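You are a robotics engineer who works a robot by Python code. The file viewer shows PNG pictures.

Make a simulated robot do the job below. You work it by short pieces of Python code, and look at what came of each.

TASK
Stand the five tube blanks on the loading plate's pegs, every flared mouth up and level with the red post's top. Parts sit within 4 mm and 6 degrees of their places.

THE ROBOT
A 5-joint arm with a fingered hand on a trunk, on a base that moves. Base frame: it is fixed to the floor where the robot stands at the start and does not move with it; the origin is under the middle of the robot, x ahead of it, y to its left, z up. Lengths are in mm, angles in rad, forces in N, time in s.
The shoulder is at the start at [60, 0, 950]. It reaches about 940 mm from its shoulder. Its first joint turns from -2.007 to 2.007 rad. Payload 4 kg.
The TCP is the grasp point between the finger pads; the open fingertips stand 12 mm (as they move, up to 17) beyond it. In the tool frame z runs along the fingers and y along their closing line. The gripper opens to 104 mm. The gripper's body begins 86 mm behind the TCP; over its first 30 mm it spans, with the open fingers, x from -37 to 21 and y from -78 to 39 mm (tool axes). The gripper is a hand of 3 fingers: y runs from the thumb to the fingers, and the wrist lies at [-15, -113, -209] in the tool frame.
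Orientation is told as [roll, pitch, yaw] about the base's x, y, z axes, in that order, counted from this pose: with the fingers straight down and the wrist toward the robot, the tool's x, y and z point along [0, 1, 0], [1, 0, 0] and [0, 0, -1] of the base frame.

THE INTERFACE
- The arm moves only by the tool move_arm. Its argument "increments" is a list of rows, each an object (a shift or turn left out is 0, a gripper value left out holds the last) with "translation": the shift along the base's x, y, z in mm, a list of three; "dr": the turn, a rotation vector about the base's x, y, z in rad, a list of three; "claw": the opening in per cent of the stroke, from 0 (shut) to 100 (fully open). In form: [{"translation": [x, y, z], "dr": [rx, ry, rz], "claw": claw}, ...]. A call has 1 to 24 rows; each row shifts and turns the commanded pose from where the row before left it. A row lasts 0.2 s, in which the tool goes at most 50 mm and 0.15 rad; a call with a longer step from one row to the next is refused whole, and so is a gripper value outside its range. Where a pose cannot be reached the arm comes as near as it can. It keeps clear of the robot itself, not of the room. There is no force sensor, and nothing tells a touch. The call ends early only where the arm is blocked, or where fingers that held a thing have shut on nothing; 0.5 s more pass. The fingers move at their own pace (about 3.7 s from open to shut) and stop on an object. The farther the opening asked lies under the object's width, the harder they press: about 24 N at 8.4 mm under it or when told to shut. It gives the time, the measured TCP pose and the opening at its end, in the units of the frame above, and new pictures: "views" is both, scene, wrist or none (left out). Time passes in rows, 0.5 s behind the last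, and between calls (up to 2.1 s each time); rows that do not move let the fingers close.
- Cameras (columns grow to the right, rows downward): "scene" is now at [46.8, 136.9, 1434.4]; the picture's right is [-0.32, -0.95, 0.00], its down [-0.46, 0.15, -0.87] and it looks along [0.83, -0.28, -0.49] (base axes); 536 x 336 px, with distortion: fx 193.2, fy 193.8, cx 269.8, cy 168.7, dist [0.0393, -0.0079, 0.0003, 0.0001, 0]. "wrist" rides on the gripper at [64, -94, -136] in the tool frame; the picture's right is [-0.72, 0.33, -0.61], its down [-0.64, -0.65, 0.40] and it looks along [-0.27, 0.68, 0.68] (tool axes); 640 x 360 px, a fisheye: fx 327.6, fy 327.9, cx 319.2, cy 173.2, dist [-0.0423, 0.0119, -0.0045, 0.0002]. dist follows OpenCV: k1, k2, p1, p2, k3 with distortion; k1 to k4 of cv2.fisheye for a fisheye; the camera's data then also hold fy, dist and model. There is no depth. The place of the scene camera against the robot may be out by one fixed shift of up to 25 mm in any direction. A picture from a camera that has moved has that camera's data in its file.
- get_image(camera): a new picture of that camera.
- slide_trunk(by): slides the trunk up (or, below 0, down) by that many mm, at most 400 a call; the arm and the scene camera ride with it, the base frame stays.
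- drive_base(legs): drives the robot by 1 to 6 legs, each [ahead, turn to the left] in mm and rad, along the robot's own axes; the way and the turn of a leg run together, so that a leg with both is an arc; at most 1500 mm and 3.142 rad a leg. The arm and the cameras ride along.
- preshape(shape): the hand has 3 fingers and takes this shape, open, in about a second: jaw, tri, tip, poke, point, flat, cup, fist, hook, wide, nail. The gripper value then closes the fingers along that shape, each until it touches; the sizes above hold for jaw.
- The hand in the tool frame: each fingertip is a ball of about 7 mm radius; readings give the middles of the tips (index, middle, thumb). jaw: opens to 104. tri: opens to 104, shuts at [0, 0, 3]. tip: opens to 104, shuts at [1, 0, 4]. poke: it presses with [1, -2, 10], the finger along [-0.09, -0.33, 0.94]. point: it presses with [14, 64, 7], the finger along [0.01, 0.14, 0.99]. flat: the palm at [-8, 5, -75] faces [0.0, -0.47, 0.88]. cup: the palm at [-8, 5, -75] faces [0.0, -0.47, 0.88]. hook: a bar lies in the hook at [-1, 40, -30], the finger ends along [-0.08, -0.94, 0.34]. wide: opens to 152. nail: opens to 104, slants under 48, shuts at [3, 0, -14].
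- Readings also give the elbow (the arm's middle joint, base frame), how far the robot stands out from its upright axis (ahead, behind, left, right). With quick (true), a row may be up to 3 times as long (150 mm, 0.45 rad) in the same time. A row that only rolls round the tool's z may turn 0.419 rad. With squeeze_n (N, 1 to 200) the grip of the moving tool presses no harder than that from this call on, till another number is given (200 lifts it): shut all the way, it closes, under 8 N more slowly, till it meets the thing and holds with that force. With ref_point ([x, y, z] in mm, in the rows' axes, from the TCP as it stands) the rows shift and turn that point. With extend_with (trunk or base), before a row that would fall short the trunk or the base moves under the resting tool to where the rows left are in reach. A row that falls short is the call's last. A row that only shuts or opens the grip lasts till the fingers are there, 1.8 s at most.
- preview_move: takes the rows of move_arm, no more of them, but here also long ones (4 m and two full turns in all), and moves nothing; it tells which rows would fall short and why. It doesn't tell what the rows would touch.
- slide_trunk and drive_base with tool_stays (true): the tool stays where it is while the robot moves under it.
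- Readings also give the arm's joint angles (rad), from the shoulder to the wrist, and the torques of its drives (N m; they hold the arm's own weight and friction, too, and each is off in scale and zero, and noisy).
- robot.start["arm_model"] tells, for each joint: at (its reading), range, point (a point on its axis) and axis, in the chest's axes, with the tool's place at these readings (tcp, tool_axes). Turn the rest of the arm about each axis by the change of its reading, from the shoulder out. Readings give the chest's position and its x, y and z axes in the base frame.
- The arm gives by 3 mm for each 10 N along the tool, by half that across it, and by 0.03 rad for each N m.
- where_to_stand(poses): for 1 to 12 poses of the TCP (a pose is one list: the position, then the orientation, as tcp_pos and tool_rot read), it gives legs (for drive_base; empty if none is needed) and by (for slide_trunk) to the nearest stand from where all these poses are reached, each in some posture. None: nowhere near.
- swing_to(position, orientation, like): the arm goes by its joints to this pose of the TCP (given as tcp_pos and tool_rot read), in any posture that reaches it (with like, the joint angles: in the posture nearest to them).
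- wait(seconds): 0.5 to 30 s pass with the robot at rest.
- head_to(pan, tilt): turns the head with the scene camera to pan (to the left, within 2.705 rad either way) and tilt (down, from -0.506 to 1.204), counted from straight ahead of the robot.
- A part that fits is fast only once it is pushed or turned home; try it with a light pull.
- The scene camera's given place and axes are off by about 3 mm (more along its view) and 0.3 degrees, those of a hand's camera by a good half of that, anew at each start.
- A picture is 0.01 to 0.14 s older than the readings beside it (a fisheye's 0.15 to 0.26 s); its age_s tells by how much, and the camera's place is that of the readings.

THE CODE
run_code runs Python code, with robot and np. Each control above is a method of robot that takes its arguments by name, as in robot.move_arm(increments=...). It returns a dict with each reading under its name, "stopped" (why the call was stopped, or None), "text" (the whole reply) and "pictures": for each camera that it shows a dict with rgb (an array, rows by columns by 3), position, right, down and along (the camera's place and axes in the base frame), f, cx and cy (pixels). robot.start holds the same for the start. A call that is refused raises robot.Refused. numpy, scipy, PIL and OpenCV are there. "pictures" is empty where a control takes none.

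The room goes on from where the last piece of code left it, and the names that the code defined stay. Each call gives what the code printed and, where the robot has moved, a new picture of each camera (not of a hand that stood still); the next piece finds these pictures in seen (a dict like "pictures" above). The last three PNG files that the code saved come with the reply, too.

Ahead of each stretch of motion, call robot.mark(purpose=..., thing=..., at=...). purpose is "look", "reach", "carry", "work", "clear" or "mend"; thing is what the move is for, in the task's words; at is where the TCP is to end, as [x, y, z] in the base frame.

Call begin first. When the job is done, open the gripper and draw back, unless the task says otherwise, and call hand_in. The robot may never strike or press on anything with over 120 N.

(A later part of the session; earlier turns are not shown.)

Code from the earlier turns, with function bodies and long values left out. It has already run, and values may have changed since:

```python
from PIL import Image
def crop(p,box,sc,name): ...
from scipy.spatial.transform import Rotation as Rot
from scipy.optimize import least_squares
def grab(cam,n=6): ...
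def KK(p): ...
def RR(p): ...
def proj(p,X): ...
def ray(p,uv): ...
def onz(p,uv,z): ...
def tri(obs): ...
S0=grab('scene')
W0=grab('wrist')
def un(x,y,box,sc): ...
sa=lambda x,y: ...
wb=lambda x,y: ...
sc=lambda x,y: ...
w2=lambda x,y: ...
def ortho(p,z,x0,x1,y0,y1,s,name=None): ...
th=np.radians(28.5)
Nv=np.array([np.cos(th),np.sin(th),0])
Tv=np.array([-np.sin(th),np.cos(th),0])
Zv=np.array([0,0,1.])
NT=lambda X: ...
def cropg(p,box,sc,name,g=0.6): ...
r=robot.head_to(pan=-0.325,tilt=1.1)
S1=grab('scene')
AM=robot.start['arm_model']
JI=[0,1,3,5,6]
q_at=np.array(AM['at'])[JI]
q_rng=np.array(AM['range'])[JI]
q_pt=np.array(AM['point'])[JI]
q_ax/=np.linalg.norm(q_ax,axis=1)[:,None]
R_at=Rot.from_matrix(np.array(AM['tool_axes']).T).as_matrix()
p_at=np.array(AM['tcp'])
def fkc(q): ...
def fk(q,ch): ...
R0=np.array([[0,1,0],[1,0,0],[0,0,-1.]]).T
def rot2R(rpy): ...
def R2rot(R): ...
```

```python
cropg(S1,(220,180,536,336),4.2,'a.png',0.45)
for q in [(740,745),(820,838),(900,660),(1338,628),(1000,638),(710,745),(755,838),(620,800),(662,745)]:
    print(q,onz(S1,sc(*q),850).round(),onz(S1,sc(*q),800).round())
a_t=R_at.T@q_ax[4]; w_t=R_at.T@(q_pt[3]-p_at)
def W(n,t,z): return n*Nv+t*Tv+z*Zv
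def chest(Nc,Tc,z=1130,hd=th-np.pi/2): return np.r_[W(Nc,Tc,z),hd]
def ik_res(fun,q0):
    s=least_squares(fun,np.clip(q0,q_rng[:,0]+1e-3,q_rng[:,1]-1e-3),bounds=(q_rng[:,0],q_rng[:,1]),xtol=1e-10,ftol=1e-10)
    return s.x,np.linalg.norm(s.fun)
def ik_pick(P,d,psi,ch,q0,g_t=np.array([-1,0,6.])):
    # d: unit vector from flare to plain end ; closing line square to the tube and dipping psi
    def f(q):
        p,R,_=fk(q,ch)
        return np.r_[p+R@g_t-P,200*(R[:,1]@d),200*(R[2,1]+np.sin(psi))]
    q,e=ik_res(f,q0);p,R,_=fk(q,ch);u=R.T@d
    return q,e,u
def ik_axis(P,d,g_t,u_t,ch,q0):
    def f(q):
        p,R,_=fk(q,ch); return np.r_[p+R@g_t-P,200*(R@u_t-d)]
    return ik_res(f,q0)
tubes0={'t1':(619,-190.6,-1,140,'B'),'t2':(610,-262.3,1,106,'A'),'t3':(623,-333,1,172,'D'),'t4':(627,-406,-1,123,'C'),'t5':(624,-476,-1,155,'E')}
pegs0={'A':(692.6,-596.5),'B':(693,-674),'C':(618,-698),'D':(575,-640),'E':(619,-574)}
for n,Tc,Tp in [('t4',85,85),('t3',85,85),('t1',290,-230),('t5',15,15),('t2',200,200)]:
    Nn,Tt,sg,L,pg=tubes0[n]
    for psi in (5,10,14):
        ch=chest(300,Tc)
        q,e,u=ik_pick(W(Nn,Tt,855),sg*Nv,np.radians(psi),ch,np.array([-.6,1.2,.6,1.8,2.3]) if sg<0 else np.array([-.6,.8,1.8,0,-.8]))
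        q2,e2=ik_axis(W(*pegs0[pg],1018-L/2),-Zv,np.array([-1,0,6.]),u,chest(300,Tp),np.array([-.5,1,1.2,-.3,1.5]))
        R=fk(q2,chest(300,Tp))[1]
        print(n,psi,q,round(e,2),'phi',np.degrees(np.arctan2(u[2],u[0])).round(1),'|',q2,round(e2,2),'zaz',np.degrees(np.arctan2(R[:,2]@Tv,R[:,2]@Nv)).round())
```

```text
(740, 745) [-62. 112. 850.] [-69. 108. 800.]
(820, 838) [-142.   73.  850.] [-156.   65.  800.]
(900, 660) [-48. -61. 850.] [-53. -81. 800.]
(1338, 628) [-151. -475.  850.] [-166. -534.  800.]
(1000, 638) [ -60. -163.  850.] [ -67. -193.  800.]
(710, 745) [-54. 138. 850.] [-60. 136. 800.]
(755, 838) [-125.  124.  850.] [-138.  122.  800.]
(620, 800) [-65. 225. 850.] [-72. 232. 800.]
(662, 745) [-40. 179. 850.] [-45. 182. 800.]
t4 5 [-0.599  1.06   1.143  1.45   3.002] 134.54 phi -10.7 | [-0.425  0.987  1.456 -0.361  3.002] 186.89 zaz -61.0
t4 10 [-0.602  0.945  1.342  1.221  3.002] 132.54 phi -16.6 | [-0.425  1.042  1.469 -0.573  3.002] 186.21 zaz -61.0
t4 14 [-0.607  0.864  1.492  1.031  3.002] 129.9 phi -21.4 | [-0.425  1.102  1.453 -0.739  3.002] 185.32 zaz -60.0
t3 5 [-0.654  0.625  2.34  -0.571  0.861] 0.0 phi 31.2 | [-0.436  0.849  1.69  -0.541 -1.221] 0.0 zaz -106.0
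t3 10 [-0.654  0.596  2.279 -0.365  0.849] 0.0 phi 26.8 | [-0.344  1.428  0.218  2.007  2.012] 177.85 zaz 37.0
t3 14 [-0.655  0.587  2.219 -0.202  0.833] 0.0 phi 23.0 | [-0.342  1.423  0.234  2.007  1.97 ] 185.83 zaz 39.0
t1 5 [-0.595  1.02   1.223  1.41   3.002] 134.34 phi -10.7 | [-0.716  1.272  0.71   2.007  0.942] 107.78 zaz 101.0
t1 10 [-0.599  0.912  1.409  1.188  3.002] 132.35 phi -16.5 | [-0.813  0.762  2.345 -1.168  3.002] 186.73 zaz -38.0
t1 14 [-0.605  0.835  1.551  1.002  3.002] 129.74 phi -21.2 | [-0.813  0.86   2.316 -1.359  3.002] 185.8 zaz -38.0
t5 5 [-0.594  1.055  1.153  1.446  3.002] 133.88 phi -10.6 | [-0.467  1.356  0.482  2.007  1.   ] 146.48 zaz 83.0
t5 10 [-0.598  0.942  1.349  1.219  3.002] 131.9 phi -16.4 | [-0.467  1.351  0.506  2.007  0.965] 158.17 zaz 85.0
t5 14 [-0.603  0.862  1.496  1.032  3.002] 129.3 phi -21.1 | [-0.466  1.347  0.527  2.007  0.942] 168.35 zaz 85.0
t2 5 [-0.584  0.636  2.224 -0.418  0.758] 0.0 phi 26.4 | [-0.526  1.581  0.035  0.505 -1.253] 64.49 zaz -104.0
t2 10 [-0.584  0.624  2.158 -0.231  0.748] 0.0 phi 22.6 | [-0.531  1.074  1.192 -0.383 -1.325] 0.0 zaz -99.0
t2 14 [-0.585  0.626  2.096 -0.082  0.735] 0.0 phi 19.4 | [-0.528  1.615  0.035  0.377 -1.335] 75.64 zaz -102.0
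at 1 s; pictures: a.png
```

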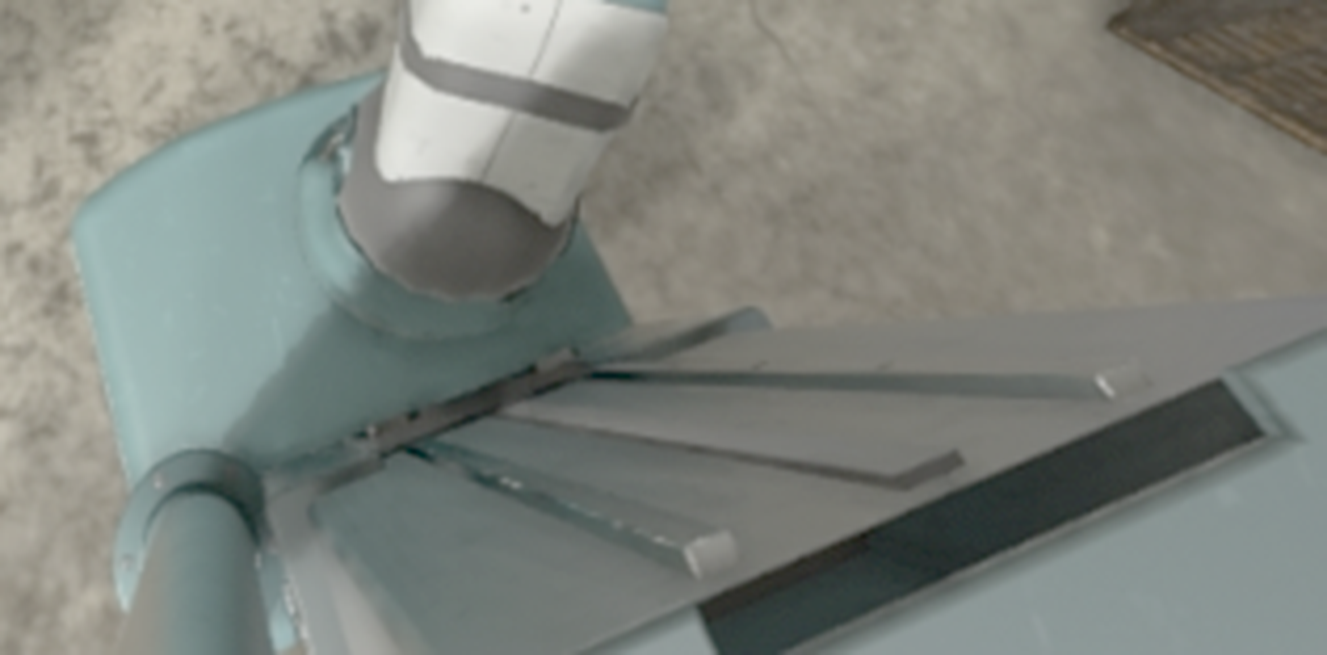

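```python
QF=np.array([-.6,1.2,.6,1.8,-2.3]);QN=np.array([-.6,.8,1.8,0,.8]);QP=np.array([-.5,.9,1.6,-.5,-1.3])
for Nc,zc in [(280,1150)]:
  for n,Tc,Tp in [('t4',75,75),('t3',75,75),('t1',290,-230),('t1',220,-230),('t5',5,5),('t2',5,5),('t2',100,100),('t2',180,180)]:
    Nn,Tt,sg,L,pg=tubes0[n]
    for psi in (0,6,12):
        ch=chest(Nc,Tc,zc)
        q,e,u=ik_pick(W(Nn,Tt,855),sg*Nv,np.radians(psi),ch,QF if sg<0 else QN)
        q2,e2=ik_axis(W(*pegs0[pg],1018-L/2),-Zv,np.array([-1,0,6.]),u,chest(Nc,Tp,zc),QP)
        R=fk(q2,chest(Nc,Tp,zc))[1]
        print(n,Tc,psi,q,round(e,2),'phi',np.degrees(np.arctan2(u[2],u[0])).round(1),'|',q2,round(e2,2),'zaz',np.degrees(np.arctan2(R[:,2]@Tv,R[:,2]@Nv)).round())
```

```text
t4 75 0 [-0.752  1.561  0.329  2.007 -2.247] 27.34 phi 32.1 | [-0.485  0.986  1.338 -0.265 -1.274] 0.0 zaz -105.0
t4 75 6 [-0.758  1.588  0.267  2.007 -2.183] 12.8 phi 32.8 | [-0.483  0.986  1.345 -0.289 -1.231] 0.0 zaz -105.0
t4 75 12 [-0.763  1.497  0.432  1.883 -2.132] 0.0 phi 32.5 | [-0.482  0.988  1.359 -0.332 -1.204] 0.0 zaz -104.0
t3 75 0 [-0.697  0.772  2.356 -0.889  0.934] 0.0 phi 39.1 | [-0.463  0.869  1.631 -0.402 -1.116] 0.0 zaz -108.0
t3 75 6 [-0.697  0.706  2.31  -0.636  0.927] 0.0 phi 33.7 | [-0.466  0.883  1.667 -0.52  -1.189] 0.0 zaz -105.0
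t3 75 12 [-0.698  0.664  2.237 -0.374  0.906] 0.0 phi 27.6 | [-0.469  0.907  1.698 -0.655 -1.266] 0.0 zaz -104.0
t1 290 0 [-0.743  1.553  0.353  2.007 -2.247] 23.96 phi 32.8 | [-0.88   0.594  2.242 -0.774 -1.258] 0.0 zaz -82.0
t1 290 6 [-0.749  1.579  0.293  2.007 -2.181] 9.49 phi 33.6 | [-0.878  0.597  2.246 -0.796 -1.213] 0.0 zaz -82.0
t1 290 12 [-0.753  1.416  0.589  1.797 -2.149] 0.0 phi 31.7 | [-0.878  0.617  2.258 -0.872 -1.215] 0.0 zaz -81.0
t1 220 0 [-0.843  1.493  0.575  2.007 -2.064] 17.74 phi 45.0 | [-0.871  0.538  2.168 -0.492 -1.082] 0.0 zaz -89.0
t1 220 6 [-0.851  1.511  0.536  2.007 -1.975] 5.07 phi 46.9 | [-0.867  0.538  2.168 -0.498 -1.014] 0.0 zaz -89.0
t1 220 12 [-0.853  1.338  0.822  1.767 -1.966] 0.0 phi 41.8 | [-0.871  0.558  2.207 -0.633 -1.076] 0.0 zaz -85.0
t5 5 0 [-0.749  1.559  0.337  2.007 -2.247] 26.1 phi 32.3 | [-0.632  0.694  2.046 -0.681 -1.269] 0.0 zaz -97.0
t5 5 6 [-0.755  1.585  0.276  2.007 -2.183] 11.58 phi 33.1 | [-0.63   0.697  2.05  -0.704 -1.225] 0.0 zaz -96.0
t5 5 12 [-0.759  1.462  0.5    1.846 -2.138] 0.0 phi 32.2 | [-0.629  0.708  2.06  -0.758 -1.209] 0.0 zaz -96.0
t2 5 0 [-0.905  1.295  2.497 -1.996  1.397] 0.0 phi 73.8 | [-0.657  0.757  1.5    0.188 -0.451] 0.0 zaz -122.0
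t2 5 6 [-0.908  1.162  2.566 -1.786  1.414] 1.86 phi 67.7 | [-0.666  0.741  1.553  0.102 -0.592] 0.0 zaz -114.0
t2 5 12 [-0.896  0.658  2.566 -0.767  1.147] 15.81 phi 36.0 | [-0.697  0.727  1.813 -0.453 -1.193] 0.0 zaz -94.0
t2 100 0 [-0.739  0.807  2.483 -1.1    1.004] 0.0 phi 43.4 | [-0.611  0.891  1.42  -0.159 -1.054] 0.0 zaz -101.0
t2 100 6 [-0.739  0.708  2.454 -0.824  0.995] 0.0 phi 37.4 | [-0.614  0.891  1.476 -0.29  -1.14 ] 0.0 zaz -98.0
t2 100 12 [-0.74   0.637  2.392 -0.534  0.971] 0.0 phi 30.6 | [-0.617  0.903  1.528 -0.441 -1.229] 0.0 zaz -96.0
t2 180 0 [-0.636  0.745  2.285 -0.734  0.839] 0.0 phi 33.8 | [-0.56   1.077  1.133 -0.179 -1.188] 0.0 zaz -100.0
t2 180 6 [-0.636  0.699  2.229 -0.499  0.833] 0.0 phi 29.1 | [-0.562  1.079  1.178 -0.287 -1.248] 0.0 zaz -99.0
t2 180 12 [-0.637  0.677  2.15  -0.26   0.816] 0.0 phi 23.9 | [-0.564  1.088  1.216 -0.404 -1.311] 0.0 zaz -97.0
at 1 s; pictures: none, as the robot has not moved
```

```python
for Nc in (285,):
 for zc in (1180,1240,1300):
  for Tc in (30,55,80):
    Nn,Tt,sg,L,pg=tubes0['t4']
    for psi in (4,8,12):
        ch=chest(Nc,Tc,zc)
        q,e,u=ik_pick(W(Nn,Tt,855),sg*Nv,np.radians(psi),ch,QF)
        q2,e2=ik_axis(W(*pegs0[pg],1018-L/2),-Zv,np.array([-1,0,6.]),u,ch,QP)
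        print(Nc,zc,Tc,psi,q,round(e,2),'phi',np.degrees(np.arctan2(u[2],u[0])).round(1),'|',q2,round(e2,2))
```

```text
285 1180 30 4 [-0.813  1.619  0.358  2.007 -2.085] 11.75 phi 40.6 | [-0.501  0.938  1.474 -0.268 -1.127] 0.0
285 1180 30 8 [-0.818  1.635  0.323  2.007 -2.032] 2.84 phi 41.5 | [-0.5    0.938  1.477 -0.279 -1.089] 0.0
285 1180 30 12 [-0.819  1.437  0.678  1.76  -2.034] 0.0 phi 37.8 | [-0.502  0.942  1.511 -0.371 -1.135] 0.0
285 1180 55 4 [-0.777  1.644  0.27   2.007 -2.157] 14.23 phi 35.9 | [-0.488  0.994  1.402 -0.31  -1.196] 0.0
285 1180 55 8 [-0.781  1.663  0.228  2.007 -2.111] 4.96 phi 36.4 | [-0.487  0.994  1.407 -0.326 -1.165] 0.0
285 1180 55 12 [-0.783  1.473  0.581  1.779 -2.098] 0.0 phi 34.3 | [-0.488  0.999  1.428 -0.389 -1.182] 0.0
285 1180 80 4 [-0.743  1.654  0.215  1.988 -2.229] 18.63 phi 31.2 | [-0.476  1.055  1.319 -0.344 -1.264] 0.0
285 1180 80 8 [-0.747  1.651  0.215  1.964 -2.189] 8.97 phi 31.5 | [-0.475  1.056  1.325 -0.364 -1.238] 0.0
285 1180 80 12 [-0.75   1.572  0.364  1.864 -2.154] 0.0 phi 31.4 | [-0.474  1.058  1.332 -0.389 -1.218] 0.0
285 1240 30 4 [-0.811  1.765  0.215  1.955 -2.12 ] 17.13 phi 37.4 | [-0.504  1.073  1.441 -0.401 -1.185] 0.0
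285 1240 30 8 [-0.815  1.763  0.215  1.933 -2.072] 8.02 phi 37.9 | [-0.502  1.074  1.446 -0.418 -1.153] 0.0
285 1240 30 12 [-0.819  1.656  0.416  1.804 -2.034] 0.0 phi 37.8 | [-0.502  1.076  1.454 -0.448 -1.135] 0.0
285 1240 55 4 [-0.775  1.746  0.215  1.911 -2.19 ] 20.23 phi 32.8 | [-0.49   1.132  1.359 -0.434 -1.249] 0.0
285 1240 55 8 [-0.779  1.744  0.215  1.888 -2.147] 10.62 phi 33.2 | [-0.489  1.133  1.363 -0.453 -1.221] 0.0
285 1240 55 12 [-0.783  1.742  0.215  1.866 -2.105] 0.95 phi 33.7 | [-0.488  1.134  1.366 -0.47  -1.192] 0.0
285 1240 80 4 [-0.741  1.73   0.215  1.866 -2.258] 24.68 phi 28.5 | [-0.477  1.196  1.262 -0.455 -1.309] 0.0
285 1240 80 8 [-0.745  1.728  0.215  1.842 -2.22 ] 14.66 phi 28.7 | [-0.476  1.198  1.266 -0.474 -1.284] 0.0
285 1240 80 12 [-0.748  1.726  0.215  1.819 -2.182] 4.57 phi 29.0 | [-0.476  1.2    1.269 -0.492 -1.259] 0.0
285 1300 30 4 [-0.807  1.835  0.215  1.816 -2.164] 24.78 phi 33.1 | [-0.506  1.23   1.371 -0.531 -1.257] 0.0
285 1300 30 8 [-0.812  1.834  0.215  1.793 -2.12 ] 15.1 phi 33.5 | [-0.505  1.232  1.374 -0.549 -1.228] 0.0
285 1300 30 12 [-0.816  1.832  0.215  1.771 -2.076] 5.36 phi 34.0 | [-0.504  1.234  1.377 -0.566 -1.198] 0.0
285 1300 55 4 [-0.772  1.819  0.215  1.775 -2.229] 28.04 phi 29.0 | [-0.492  1.291  1.272 -0.546 -1.311] 0.0
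285 1300 55 8 [-0.776  1.818  0.215  1.751 -2.189] 17.97 phi 29.3 | [-0.491  1.294  1.275 -0.565 -1.285] 0.0
285 1300 55 12 [-0.78   1.817  0.215  1.729 -2.15 ] 7.84 phi 29.7 | [-0.49   1.296  1.277 -0.582 -1.258] 0.0
285 1300 80 4 [-0.738  1.805  0.215  1.733 -2.291] 32.58 phi 25.2 | [-0.479  1.359  1.157 -0.549 -1.361] 0.0
285 1300 80 8 [-0.742  1.803  0.215  1.708 -2.256] 22.18 phi 25.3 | [-0.478  1.362  1.159 -0.568 -1.338] 0.0
285 1300 80 12 [-0.746  1.802  0.215  1.685 -2.221] 11.71 phi 25.5 | [-0.477  1.365  1.161 -0.586 -1.314] 0.0
at 1 s; pictures: none, as the robot has not moved
```

```python
def chestS(Ns,Ts,z,hdN):
    h=np.radians(hdN); return np.r_[W(Ns-60*np.cos(h),Ts-60*np.sin(h),z),th+h]
for Ns,Ts,zc,hd in [(425,55,1190,22),(425,40,1200,20)]:
  print(Ns,Ts,zc,hd)
  for n in ['t4','t3','t1','t5','t2']:
    Nn,Tt,sg,L,pg=tubes0[n]
    for psi in (0,6,12):
        ch=chestS(Ns,Ts,zc,hd); b=350 if n=='t1' else 0
        ch2=chestS(Ns-b*np.cos(np.radians(hd)),Ts-b*np.sin(np.radians(hd)),zc,hd)
        q,e,u=ik_pick(W(Nn,Tt,855),sg*Nv,np.radians(psi),ch,(QF if sg<0 else QN)+[2,0,0,0,0])
        q2,e2=ik_axis(W(*pegs0[pg],1018-L/2),-Zv,np.array([-1,0,6.]),u,ch2,QP+[2,0,0,0,0])
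        R=fk(q2,ch2)[1]
        print(n,psi,q,round(e,2),'phi',np.degrees(np.arctan2(u[2],u[0])).round(1),'|',q2,round(e2,2),'zaz',np.degrees(np.arctan2(R[:,2]@Tv,R[:,2]@Nv)).round())
```

```text
425 55 1190 22
t4 0 [ 1.474  1.355  0.846  1.686 -2.524] 0.0 phi 23.1 | [ 1.66   1.077  1.434 -0.621 -1.319] 0.0 zaz -112.0
t4 6 [ 1.474  1.229  1.06   1.479 -2.528] 0.0 phi 19.8 | [ 1.659  1.094  1.442 -0.69  -1.357] 0.0 zaz -112.0
t4 12 [ 1.475  1.123  1.242  1.282 -2.541] 0.0 phi 16.2 | [ 1.658  1.115  1.446 -0.764 -1.397] 0.0 zaz -111.0
t3 0 [ 1.555  0.765  2.381 -0.715  0.51 ] 0.0 phi 18.6 | [ 1.693  1.049  1.699 -0.92  -1.371] 0.0 zaz -113.0
t3 6 [ 1.554  0.727  2.327 -0.51   0.507] 0.0 phi 15.9 | [ 1.692  1.069  1.698 -0.974 -1.401] 0.0 zaz -113.0
t3 12 [ 1.554  0.709  2.259 -0.308  0.498] 0.0 phi 13.1 | [ 1.691  1.091  1.693 -1.032 -1.432] 0.0 zaz -113.0
t1 0 [ 1.154  1.185  1.509  1.491 -2.025] 0.0 phi 50.9 | [ 1.147  1.311  0.699  0.229 -0.933] 0.0 zaz -94.0
t1 6 [ 1.155  1.069  1.657  1.299 -2.037] 0.0 phi 44.0 | [ 1.142  1.266  0.84   0.053 -1.045] 0.0 zaz -90.0
t1 12 [ 1.155  0.948  1.819  1.084 -2.07 ] 0.0 phi 35.8 | [ 1.138  1.244  0.956 -0.143 -1.162] 0.0 zaz -86.0
t5 0 [ 1.543  1.645  0.215  1.946 -2.644] 11.41 phi 17.1 | [ 1.601  0.968  1.909 -1.057 -1.404] 0.0 zaz -108.0
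t5 6 [ 1.54   1.497  0.492  1.755 -2.616] 0.0 phi 16.6 | [ 1.601  0.977  1.908 -1.085 -1.393] 0.0 zaz -108.0
t5 12 [ 1.541  1.306  0.844  1.477 -2.626] 0.0 phi 13.6 | [ 1.6    1.004  1.904 -1.148 -1.426] 0.0 zaz -107.0
t2 0 [ 1.516  0.775  2.566 -0.915  0.555] 4.01 phi 20.2 | [ 1.515  0.942  1.767 -0.856 -1.356] 0.0 zaz -104.0
t2 6 [ 1.515  0.711  2.538 -0.718  0.558] 0.0 phi 17.8 | [ 1.515  0.96   1.769 -0.913 -1.38 ] 0.0 zaz -103.0
t2 12 [ 1.515  0.667  2.479 -0.497  0.549] 0.0 phi 14.6 | [ 1.514  0.984  1.769 -0.98  -1.415] 0.0 zaz -103.0
425 40 1200 20
t4 0 [ 1.424  1.337  0.924  1.635 -2.504] 0.0 phi 24.0 | [ 1.62   1.066  1.488 -0.652 -1.308] 0.0 zaz -112.0
t4 6 [ 1.424  1.218  1.122  1.434 -2.508] 0.0 phi 20.6 | [ 1.618  1.084  1.496 -0.724 -1.348] 0.0 zaz -112.0
t4 12 [ 1.425  1.116  1.297  1.239 -2.521] 0.0 phi 16.9 | [ 1.617  1.107  1.499 -0.802 -1.39 ] 0.0 zaz -111.0
t3 0 [ 1.507  0.8    2.408 -0.783  0.527] 0.0 phi 19.3 | [ 1.652  1.05   1.742 -0.954 -1.363] 0.0 zaz -113.0
t3 6 [ 1.507  0.756  2.358 -0.574  0.524] 0.0 phi 16.5 | [ 1.651  1.071  1.74  -1.011 -1.394] 0.0 zaz -113.0
t3 12 [ 1.506  0.731  2.294 -0.369  0.515] 0.0 phi 13.6 | [ 1.65   1.095  1.735 -1.07  -1.426] 0.0 zaz -112.0
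t1 0 [ 1.083  1.256  1.462  1.539 -1.948] 0.0 phi 56.7 | [ 1.109  1.407  0.504  0.39  -0.83 ] 0.0 zaz -97.0
t1 6 [ 1.083  1.132  1.619  1.337 -1.961] 0.0 phi 49.0 | [ 1.104  1.32   0.724  0.174 -0.965] 0.0 zaz -92.0
t1 12 [ 1.083  0.999  1.796  1.106 -2.   ] 0.0 phi 39.8 | [ 1.098  1.275  0.888 -0.056 -1.107] 0.0 zaz -87.0
t5 0 [ 1.495  1.668  0.215  1.956 -2.613] 5.27 phi 18.9 | [ 1.559  0.968  1.946 -1.076 -1.376] 0.0 zaz -108.0
t5 6 [ 1.494  1.429  0.661  1.657 -2.601] 0.0 phi 17.1 | [ 1.558  0.986  1.944 -1.122 -1.387] 0.0 zaz -108.0
t5 12 [ 1.494  1.277  0.938  1.415 -2.611] 0.0 phi 14.0 | [ 1.557  1.014  1.939 -1.187 -1.421] 0.0 zaz -107.0
t2 0 [ 1.465  0.829  2.566 -0.96   0.57 ] 9.56 phi 20.5 | [ 1.471  0.945  1.809 -0.893 -1.357] 0.0 zaz -103.0
t2 6 [ 1.464  0.758  2.562 -0.796  0.58 ] 0.0 phi 18.6 | [ 1.471  0.961  1.81  -0.943 -1.371] 0.0 zaz -103.0
t2 12 [ 1.463  0.705  2.508 -0.569  0.57 ] 0.0 phi 15.3 | [ 1.47   0.986  1.81  -1.013 -1.408] 0.0 zaz -102.0
at 1 s; pictures: none, as the robot has not moved
```

```python
robot.mark(purpose="reach",thing="tube blank (123 mm, fourth from the left)",at=W(627,-406,860).round().tolist())
r=robot.slide_trunk(by=245,tool_stays=True)
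print(r['text'])
S2=grab('scene');W2=grab('wrist')
cropg(S2,(0,0,536,336),2.5,'a.png',0.6)
```

```text
clock: 5.7
tcp_pos: [588.4, -332.0, 1201.0]
tool_rot: [0.006, 0.001, -0.594]
finger_gap: 103.6
shape: jaw
fingertips: [[5.8, 56.8, 2.5], [-10.5, 58.5, 3.4], [0.3, -58.7, 2.1]]
joint angles: [0.585, 0.389, 0.0, 1.525, 0.0, 0.583, 0.012]
joint torques: [2.01, -20.16, 0.43, -8.37, 0.01, -0.61, 0.23]
elbow: [197.4, -88.3, 1495.6]
trunk travel left (down, up): [-708.0, 282.0]
robot x, y, heading: [0.3, -0.7, -0.0]
stands out: [651.0, 286.0, 326.0, 391.0]
chest position: [0.8, 0.3, 1194.9]
chest axes: [[1.0, 0.0, 0.0], [0.0, 1.0, 0.0001], [0.0, -0.0001, 1.0]]
head pan, tilt: [-0.325, 1.1]
at 6 s; pictures: scene, wrist, a.png
```

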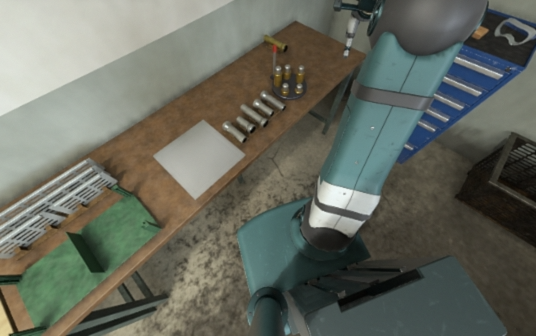

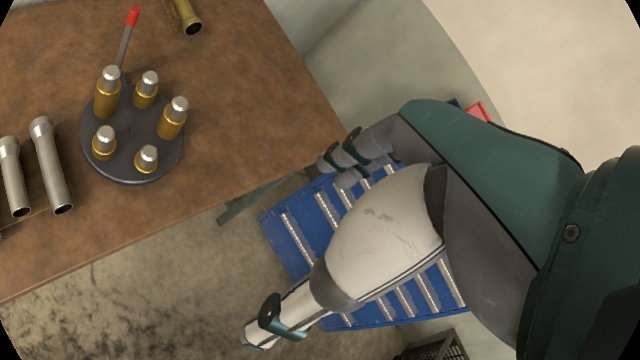

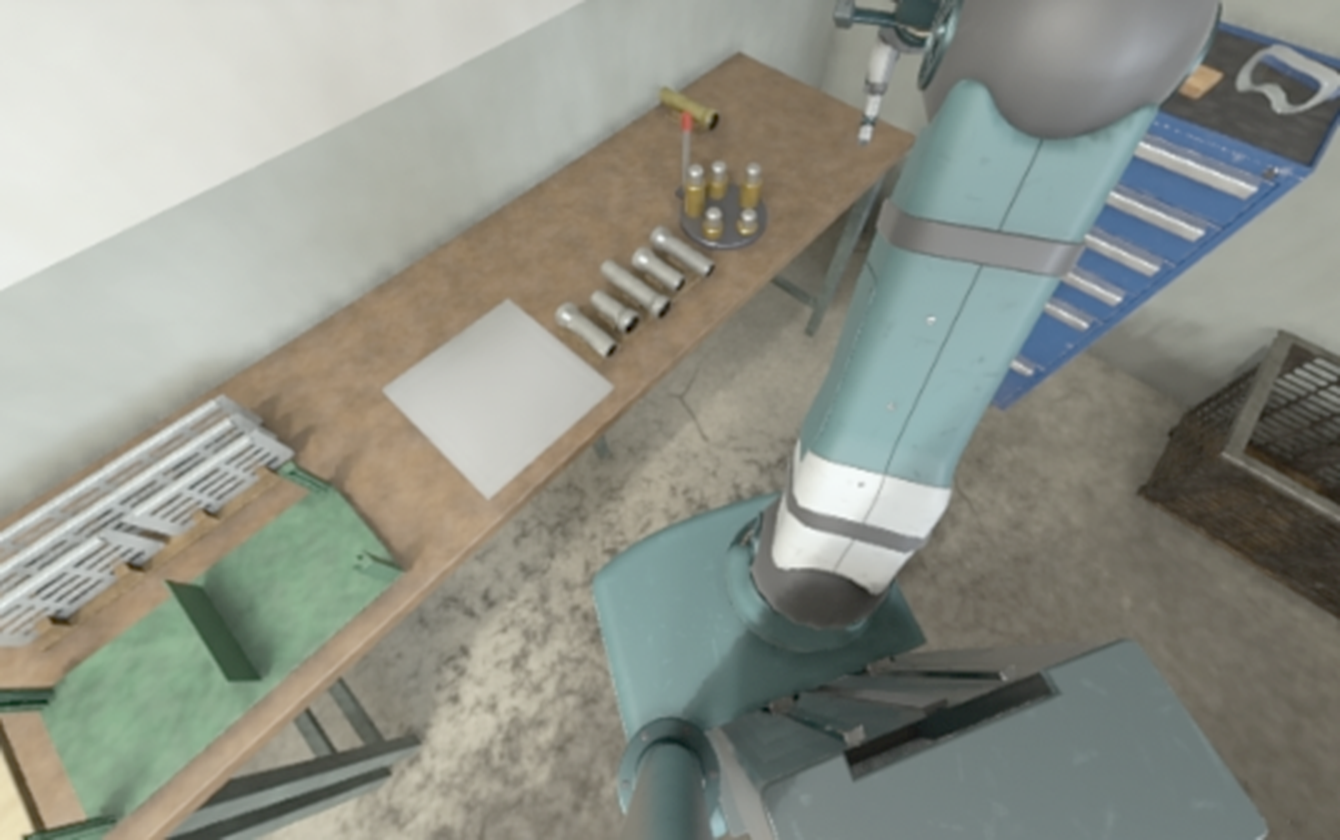

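```python
def state(r):
    ax=np.array(r['chest axes']);ch=np.r_[r['chest position'],np.arctan2(ax[0][1],ax[0][0])]
    return dict(q=np.array(r['joint angles'])[JI],ch=ch,p=np.array(r['tcp_pos']),R=rot2R(r['tool_rot']),tips=np.array(r['fingertips']),gap=r['finger_gap'],tq=np.array(r['joint torques'])[JI])
def chk(st):
    p,R,_=fk(st['q'],st['ch']); return (st['p']-p).round(1),Rot.from_matrix(st['R']@R.T).as_rotvec().round(4)
st0=state(robot.start); st=state(r); print(chk(st0),chk(st))
for s_,w_ in ((st0,W0),(st,W2)):
    print(s_['R'].T@(w_['position']-s_['p']),RR(w_)@s_['R'])
# drive plan: arc + straight
hd=22;tgt=chestS(450,66,1195,hd)
def run_legs(x,legs,n=12):
    out=[];x=np.array(x,float)
    for s_,a in legs:
        for i in range(n):
            x[2]+=a/n/2;x[0]+=s_/n*np.sinc(a/n/2/np.pi)*np.cos(x[2]);x[1]+=s_/n*np.sinc(a/n/2/np.pi)*np.sin(x[2]);x[2]+=a/n/2;out.append(x.copy())
    return np.array(out)
so=least_squares(lambda v:run_legs([0,0,0],[(v[0],tgt[3]),(v[1],0)])[-1,:2]-tgt[:2],[300,100]);print(tgt,so.x,so.fun)
legs=[(so.x[0],tgt[3]),(so.x[1],0)]
qg,e,u=ik_pick(W(627,-406,855),-Nv,np.radians(4),tgt,QF+[2,0,0,0,0]);print(qg,e,u)
qh,e=ik_axis(W(627,-406,985),-Nv,np.array([-1,0,6.]),u,tgt,qg);print(qh,e)
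for x in run_legs([0,0,0],legs)[::3]:
    p,R,pts=fk(qh,np.r_[x[:2],1195,x[2]]);print(NT(np.r_[x[:2],0]).round(),NT(p).round(),NT(pts[3]).round())
c_t=st0['R'].T@(W0['position']-st0['p']); C_t=RR(W0)@st0['R']
def camat(p,R):
    c=dict(W0);c['position']=p+R@c_t;M=C_t@R.T;c['right'],c['down'],c['along']=M;return c
c=camat(*fk(qh,tgt)[:2])
for n,(a,b,sg,L,pg) in tubes0.items(): print(n,proj(c,[W(a-L/2,b,855),W(a+L/2,b,855)]).round().tolist(),pg,proj(c,W(*pegs0[pg],900)).round())
```

```text
(array([ 0.5, -0.6, -0.5]), array([-0.001,  0.001,  0.001])) (array([-0.5, -1.1, -0.5]), array([-0.001,  0.001,  0.001]))
[  64.377  -93.986 -135.622] [[-0.72   0.324 -0.613]
 [-0.639 -0.653  0.406]
 [-0.269  0.684  0.678]]
[  65.582  -93.468 -137.216] [[-0.721  0.324 -0.613]
 [-0.639 -0.653  0.407]
 [-0.268  0.685  0.678]]
[ 325.811  226.426 1195.       0.881] [260.063 154.281] [-0. -0.]
[ 1.532  1.25   1.035  1.501 -2.604] 3.2570929623786784e-11 [ 0.951 -0.     0.308]
[ 1.532  0.997  1.129  1.659 -2.604] 3.8348733196276386e-13
[ 19. -10.   0.] [-144. -489.  991.] [-161. -615. 1193.]
[ 81. -30.   0.] [  27. -533.  991.] [  37. -660. 1193.]
[146. -36.   0.] [ 202. -539.  991.] [ 240. -660. 1193.]
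[210. -28.   0.] [ 375. -506.  991.] [ 439. -616. 1193.]
[263.  -9.   0.] [ 497. -459.  991.] [ 576. -558. 1193.]
[299.   5.   0.] [ 533. -444.  991.] [ 611. -544. 1193.]
[335.  19.   0.] [ 568. -430.  991.] [ 647. -529. 1193.]
[371.  34.   0.] [ 604. -415.  991.] [ 683. -515. 1193.]
t1 [[283.0, 111.0], [378.0, 164.0]] B [[222. 570.]]
t2 [[262.0, 150.0], [344.0, 196.0]] A [[254. 514.]]
t3 [[215.0, 186.0], [361.0, 266.0]] D [[ 88. 482.]]
t4 [[202.0, 259.0], [320.0, 321.0]] C [[122. 549.]]
t5 [[146.0, 310.0], [305.0, 392.0]] E [[169. 457.]]
at 6 s; pictures: none, as the robot has not moved
```

```python
def q7(q):
    a=np.zeros(7);a[JI]=q;return a.tolist()
p,R,_=fk(qh,np.array([0,0,1195,0.]))
r=robot.swing_to(position=p.tolist(),orientation=R2rot(R).tolist(),like=q7(qh))
print(r['text']);st=state(r);print(chk(st),st['q']-qh)
W3=grab('wrist',3);cropg(W3,(0,0,640,360),2,'a.png',0.7)
```

```text
clock: 8.8
tcp_pos: [47.5, -503.3, 991.4]
tool_rot: [0.31, 0.071, 1.189]
finger_gap: 103.7
shape: jaw
fingertips: [[5.8, 56.8, 2.5], [-10.5, 58.5, 3.4], [0.3, -58.7, 2.1]]
joint angles: [1.534, 0.995, 0.0, 1.134, 0.0, 1.655, -2.606]
joint torques: [1.64, -26.54, 0.91, -5.73, 0.08, 0.62, 0.14]
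elbow: [74.1, -306.1, 1346.4]
trunk travel left (down, up): [-708.0, 282.0]
robot x, y, heading: [0.3, -0.7, -0.0]
stands out: [286.0, 286.0, 326.0, 680.0]
chest position: [0.8, 0.3, 1194.9]
chest axes: [[1.0, 0.0, 0.0], [0.0, 1.0, 0.0001], [0.0, -0.0001, 1.0]]
head pan, tilt: [-0.325, 1.1]
(array([-0.8, -0.2,  1. ]), array([-0.001, -0.001,  0.003])) [ 0.002 -0.002  0.005 -0.004 -0.002]
at 9 s; pictures: scene, wrist, a.png
```

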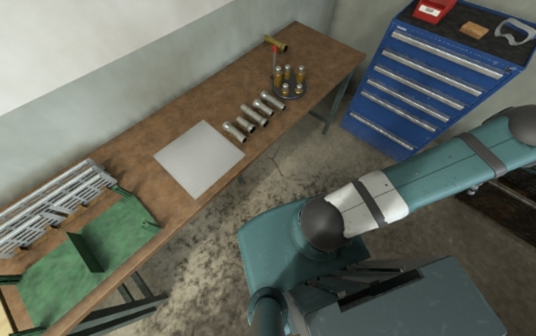

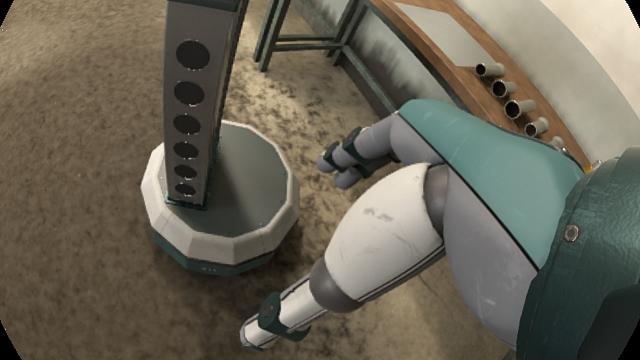

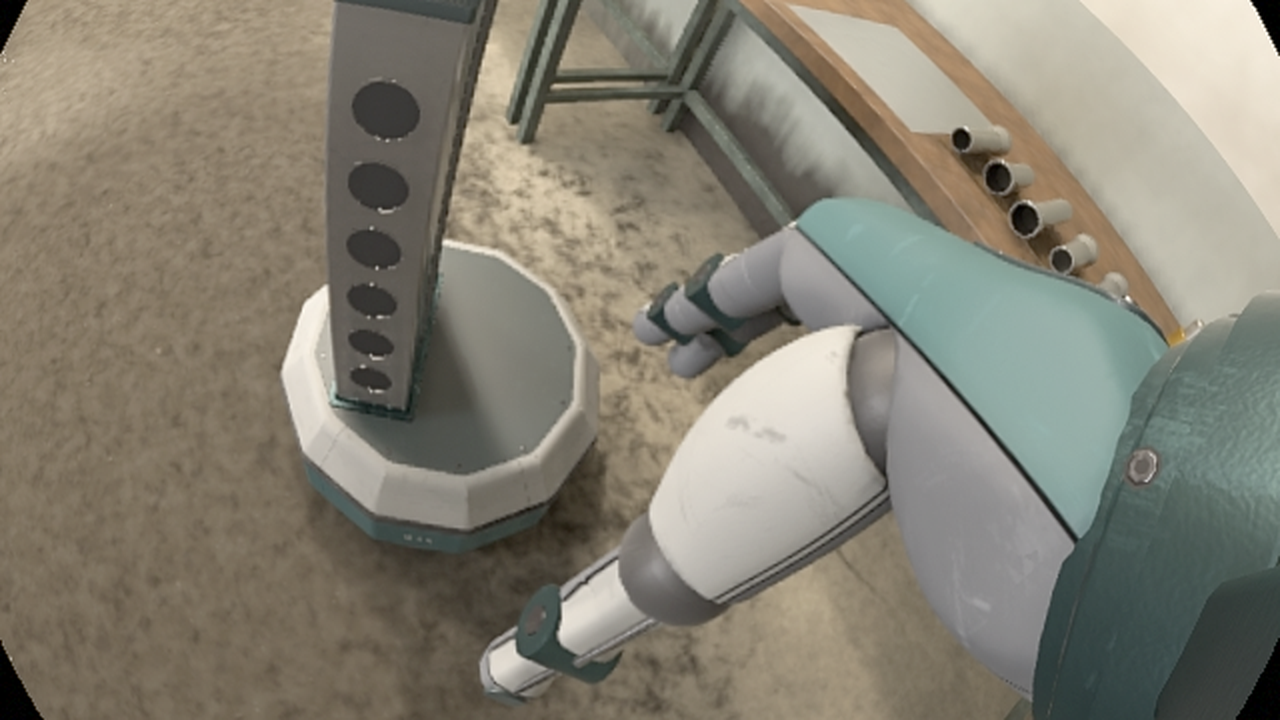

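```python
def onplane(p,uv,n,c):
    d=ray(p,uv);n=np.array(n,float);return p['position']+d*(c-p['position']@n)/(d@n)
for q in [(470,22),(338,3),(495,3),(470,130),(412,400),(335,395),(440,280)]:
    print(q,onplane(W3,w2(*q),[0,1,0],-100).round(),onplane(W3,w2(*q),[0,1,0],100).round())
print(proj(W3,[[0,0,830],[100,0,830],[-50,0,830],[0,0,750],[0,-100,830]])*2)
cropg(W3,(440,30,600,170),6,'a.png',0.7)
cropg(W3,(150,0,290,80),7,'b.png',0.7)
```

```text
(470, 22) [ -47. -100.  883.] [-67. 100. 772.]
(338, 3) [-162. -100.  879.] [-230.  100.  766.]
(495, 3) [ -32. -100.  905.] [-44. 100. 803.]
(470, 130) [ -26. -100.  772.] [-36. 100. 614.]
(412, 400) [ -42. -100.  248.] [ -59.  100. -132.]
(335, 395) [-169. -100.  212.] [-240.  100. -183.]
(440, 280) [ -26. -100.  550.] [-37. 100. 297.]
[[526.368  31.974]
 [624.004  57.924]
 [477.073  20.741]
 [507.86   95.   ]
 [510.82   85.297]]
at 9 s; pictures: a.png, b.png
```

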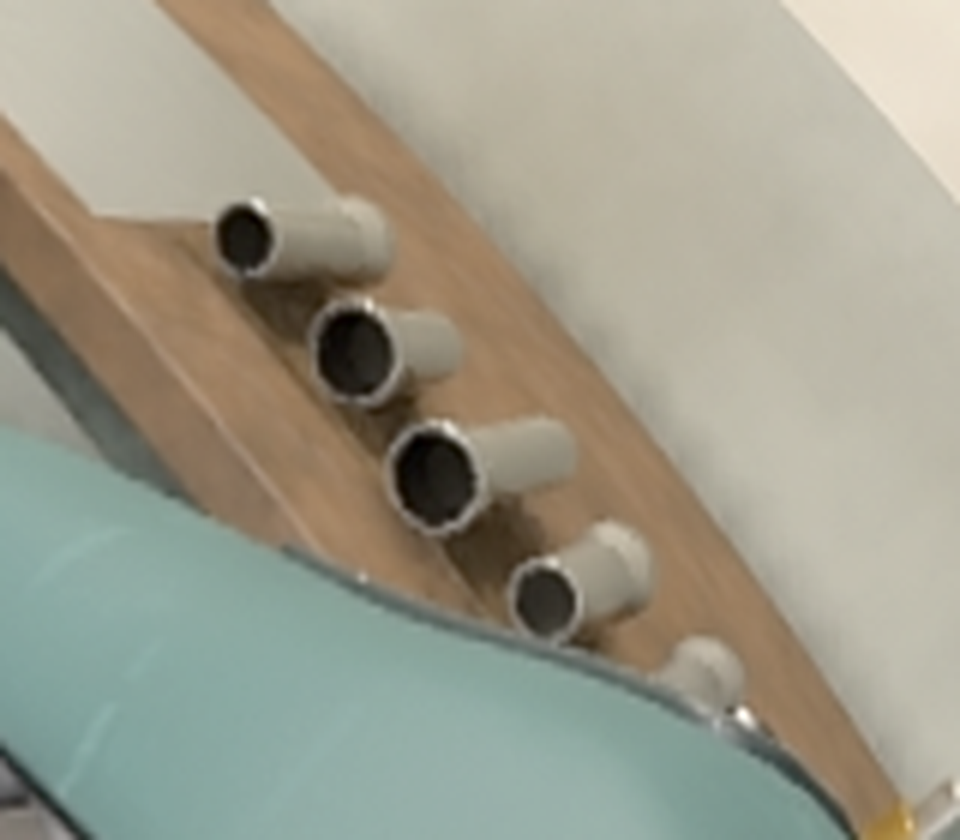

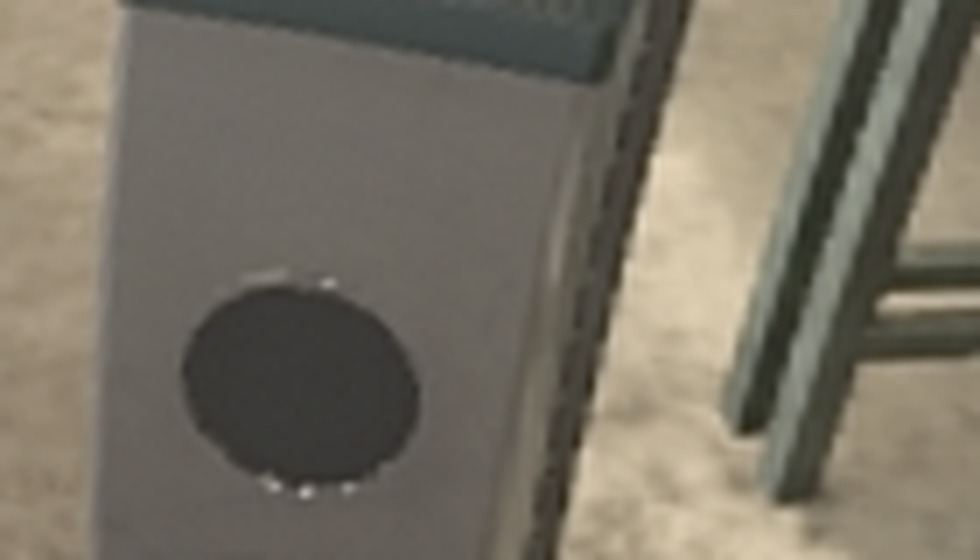

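```python
r=robot.drive_base(legs=[[float(a),float(b)] for a,b in legs])
print(r['text']);st=state(r);print(chk(st),NT(st['ch'][:3]),np.degrees(st['ch'][3]-th))
W4=grab('wrist');st4=st;cropg(W4,(0,0,640,360),2,'a.png',0.8)
```

```text
clock: 12.9
tcp_pos: [747.4, -62.4, 990.7]
tool_rot: [0.314, 0.072, 2.055]
finger_gap: 103.7
shape: jaw
fingertips: [[5.8, 56.8, 2.5], [-10.5, 58.5, 3.4], [0.3, -58.7, 2.1]]
joint angles: [1.532, 0.997, 0.0, 1.133, 0.0, 1.655, -2.602]
joint torques: [2.1, -26.63, 0.89, -5.79, 0.1, 0.71, 0.19]
elbow: [608.8, 83.2, 1347.6]
trunk travel left (down, up): [-709.0, 281.0]
robot x, y, heading: [328.8, 226.9, 0.875]
stands out: [286.0, 286.0, 326.0, 681.0]
chest position: [329.5, 225.6, 1195.5]
chest axes: [[0.6445, 0.7646, 0.0002], [-0.7646, 0.6445, 0.0001], [0.0, -0.0003, 1.0]]
head pan, tilt: [-0.325, 1.1]
(array([ 1.9, -0.7,  0.5]), array([-0.001, -0.001, -0.001])) [ 397.217   41.037 1195.5  ] 21.371643331665528
at 13 s; pictures: scene, wrist, a.png
```

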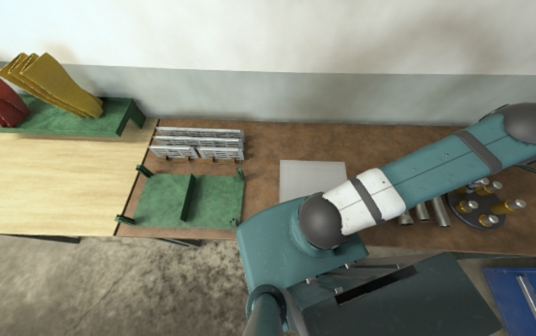

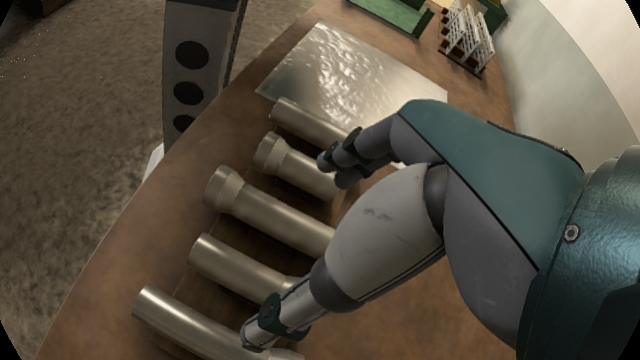

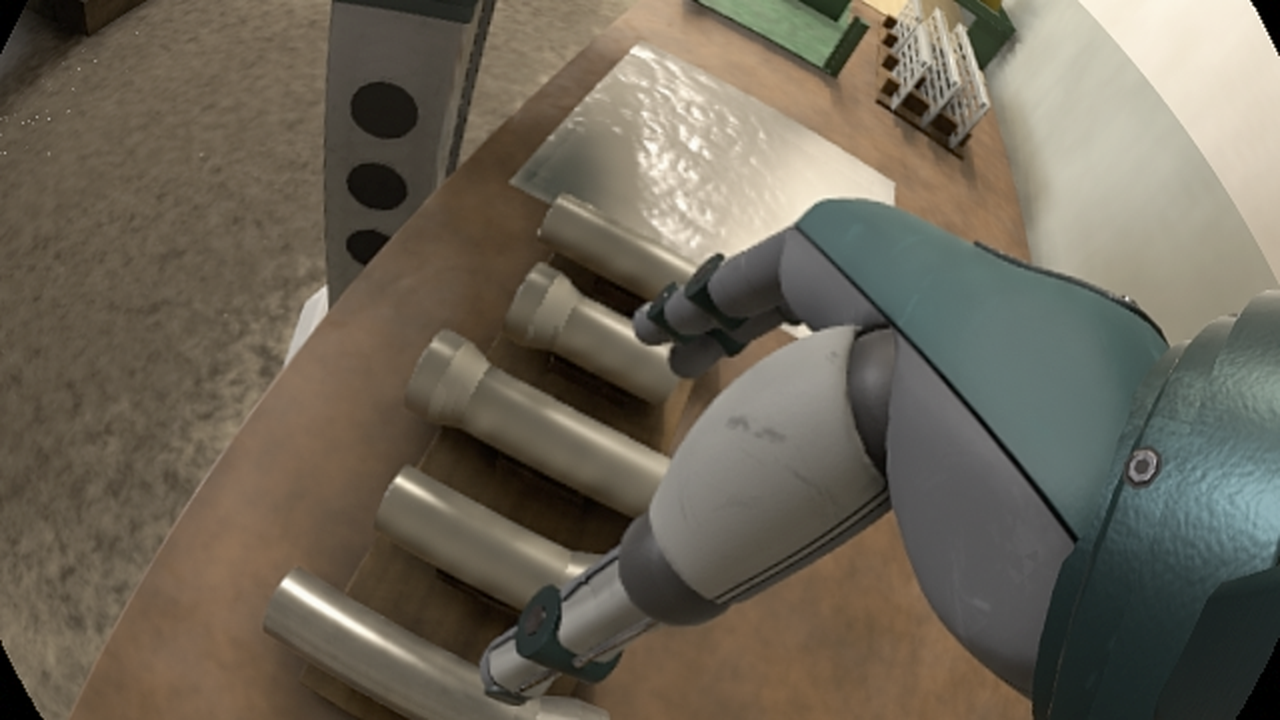

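```python
S4=grab('scene')
cropg(W4,(120,200,320,360),6,'a.png',0.5)
cropg(W4,(190,90,370,270),6,'b.png',0.5)
cropg(S4,(385,160,536,240),8,'c.png',0.5)
print(st4['R'].T@(W4['position']-st4['p']),Rot.from_matrix((RR(W4)@st4['R']).T@C_t).as_rotvec())
```

```text
[  64.573  -92.78  -135.175] [ 0.003 -0.002 -0.004]
at 13 s; pictures: a.png, b.png, c.png
```

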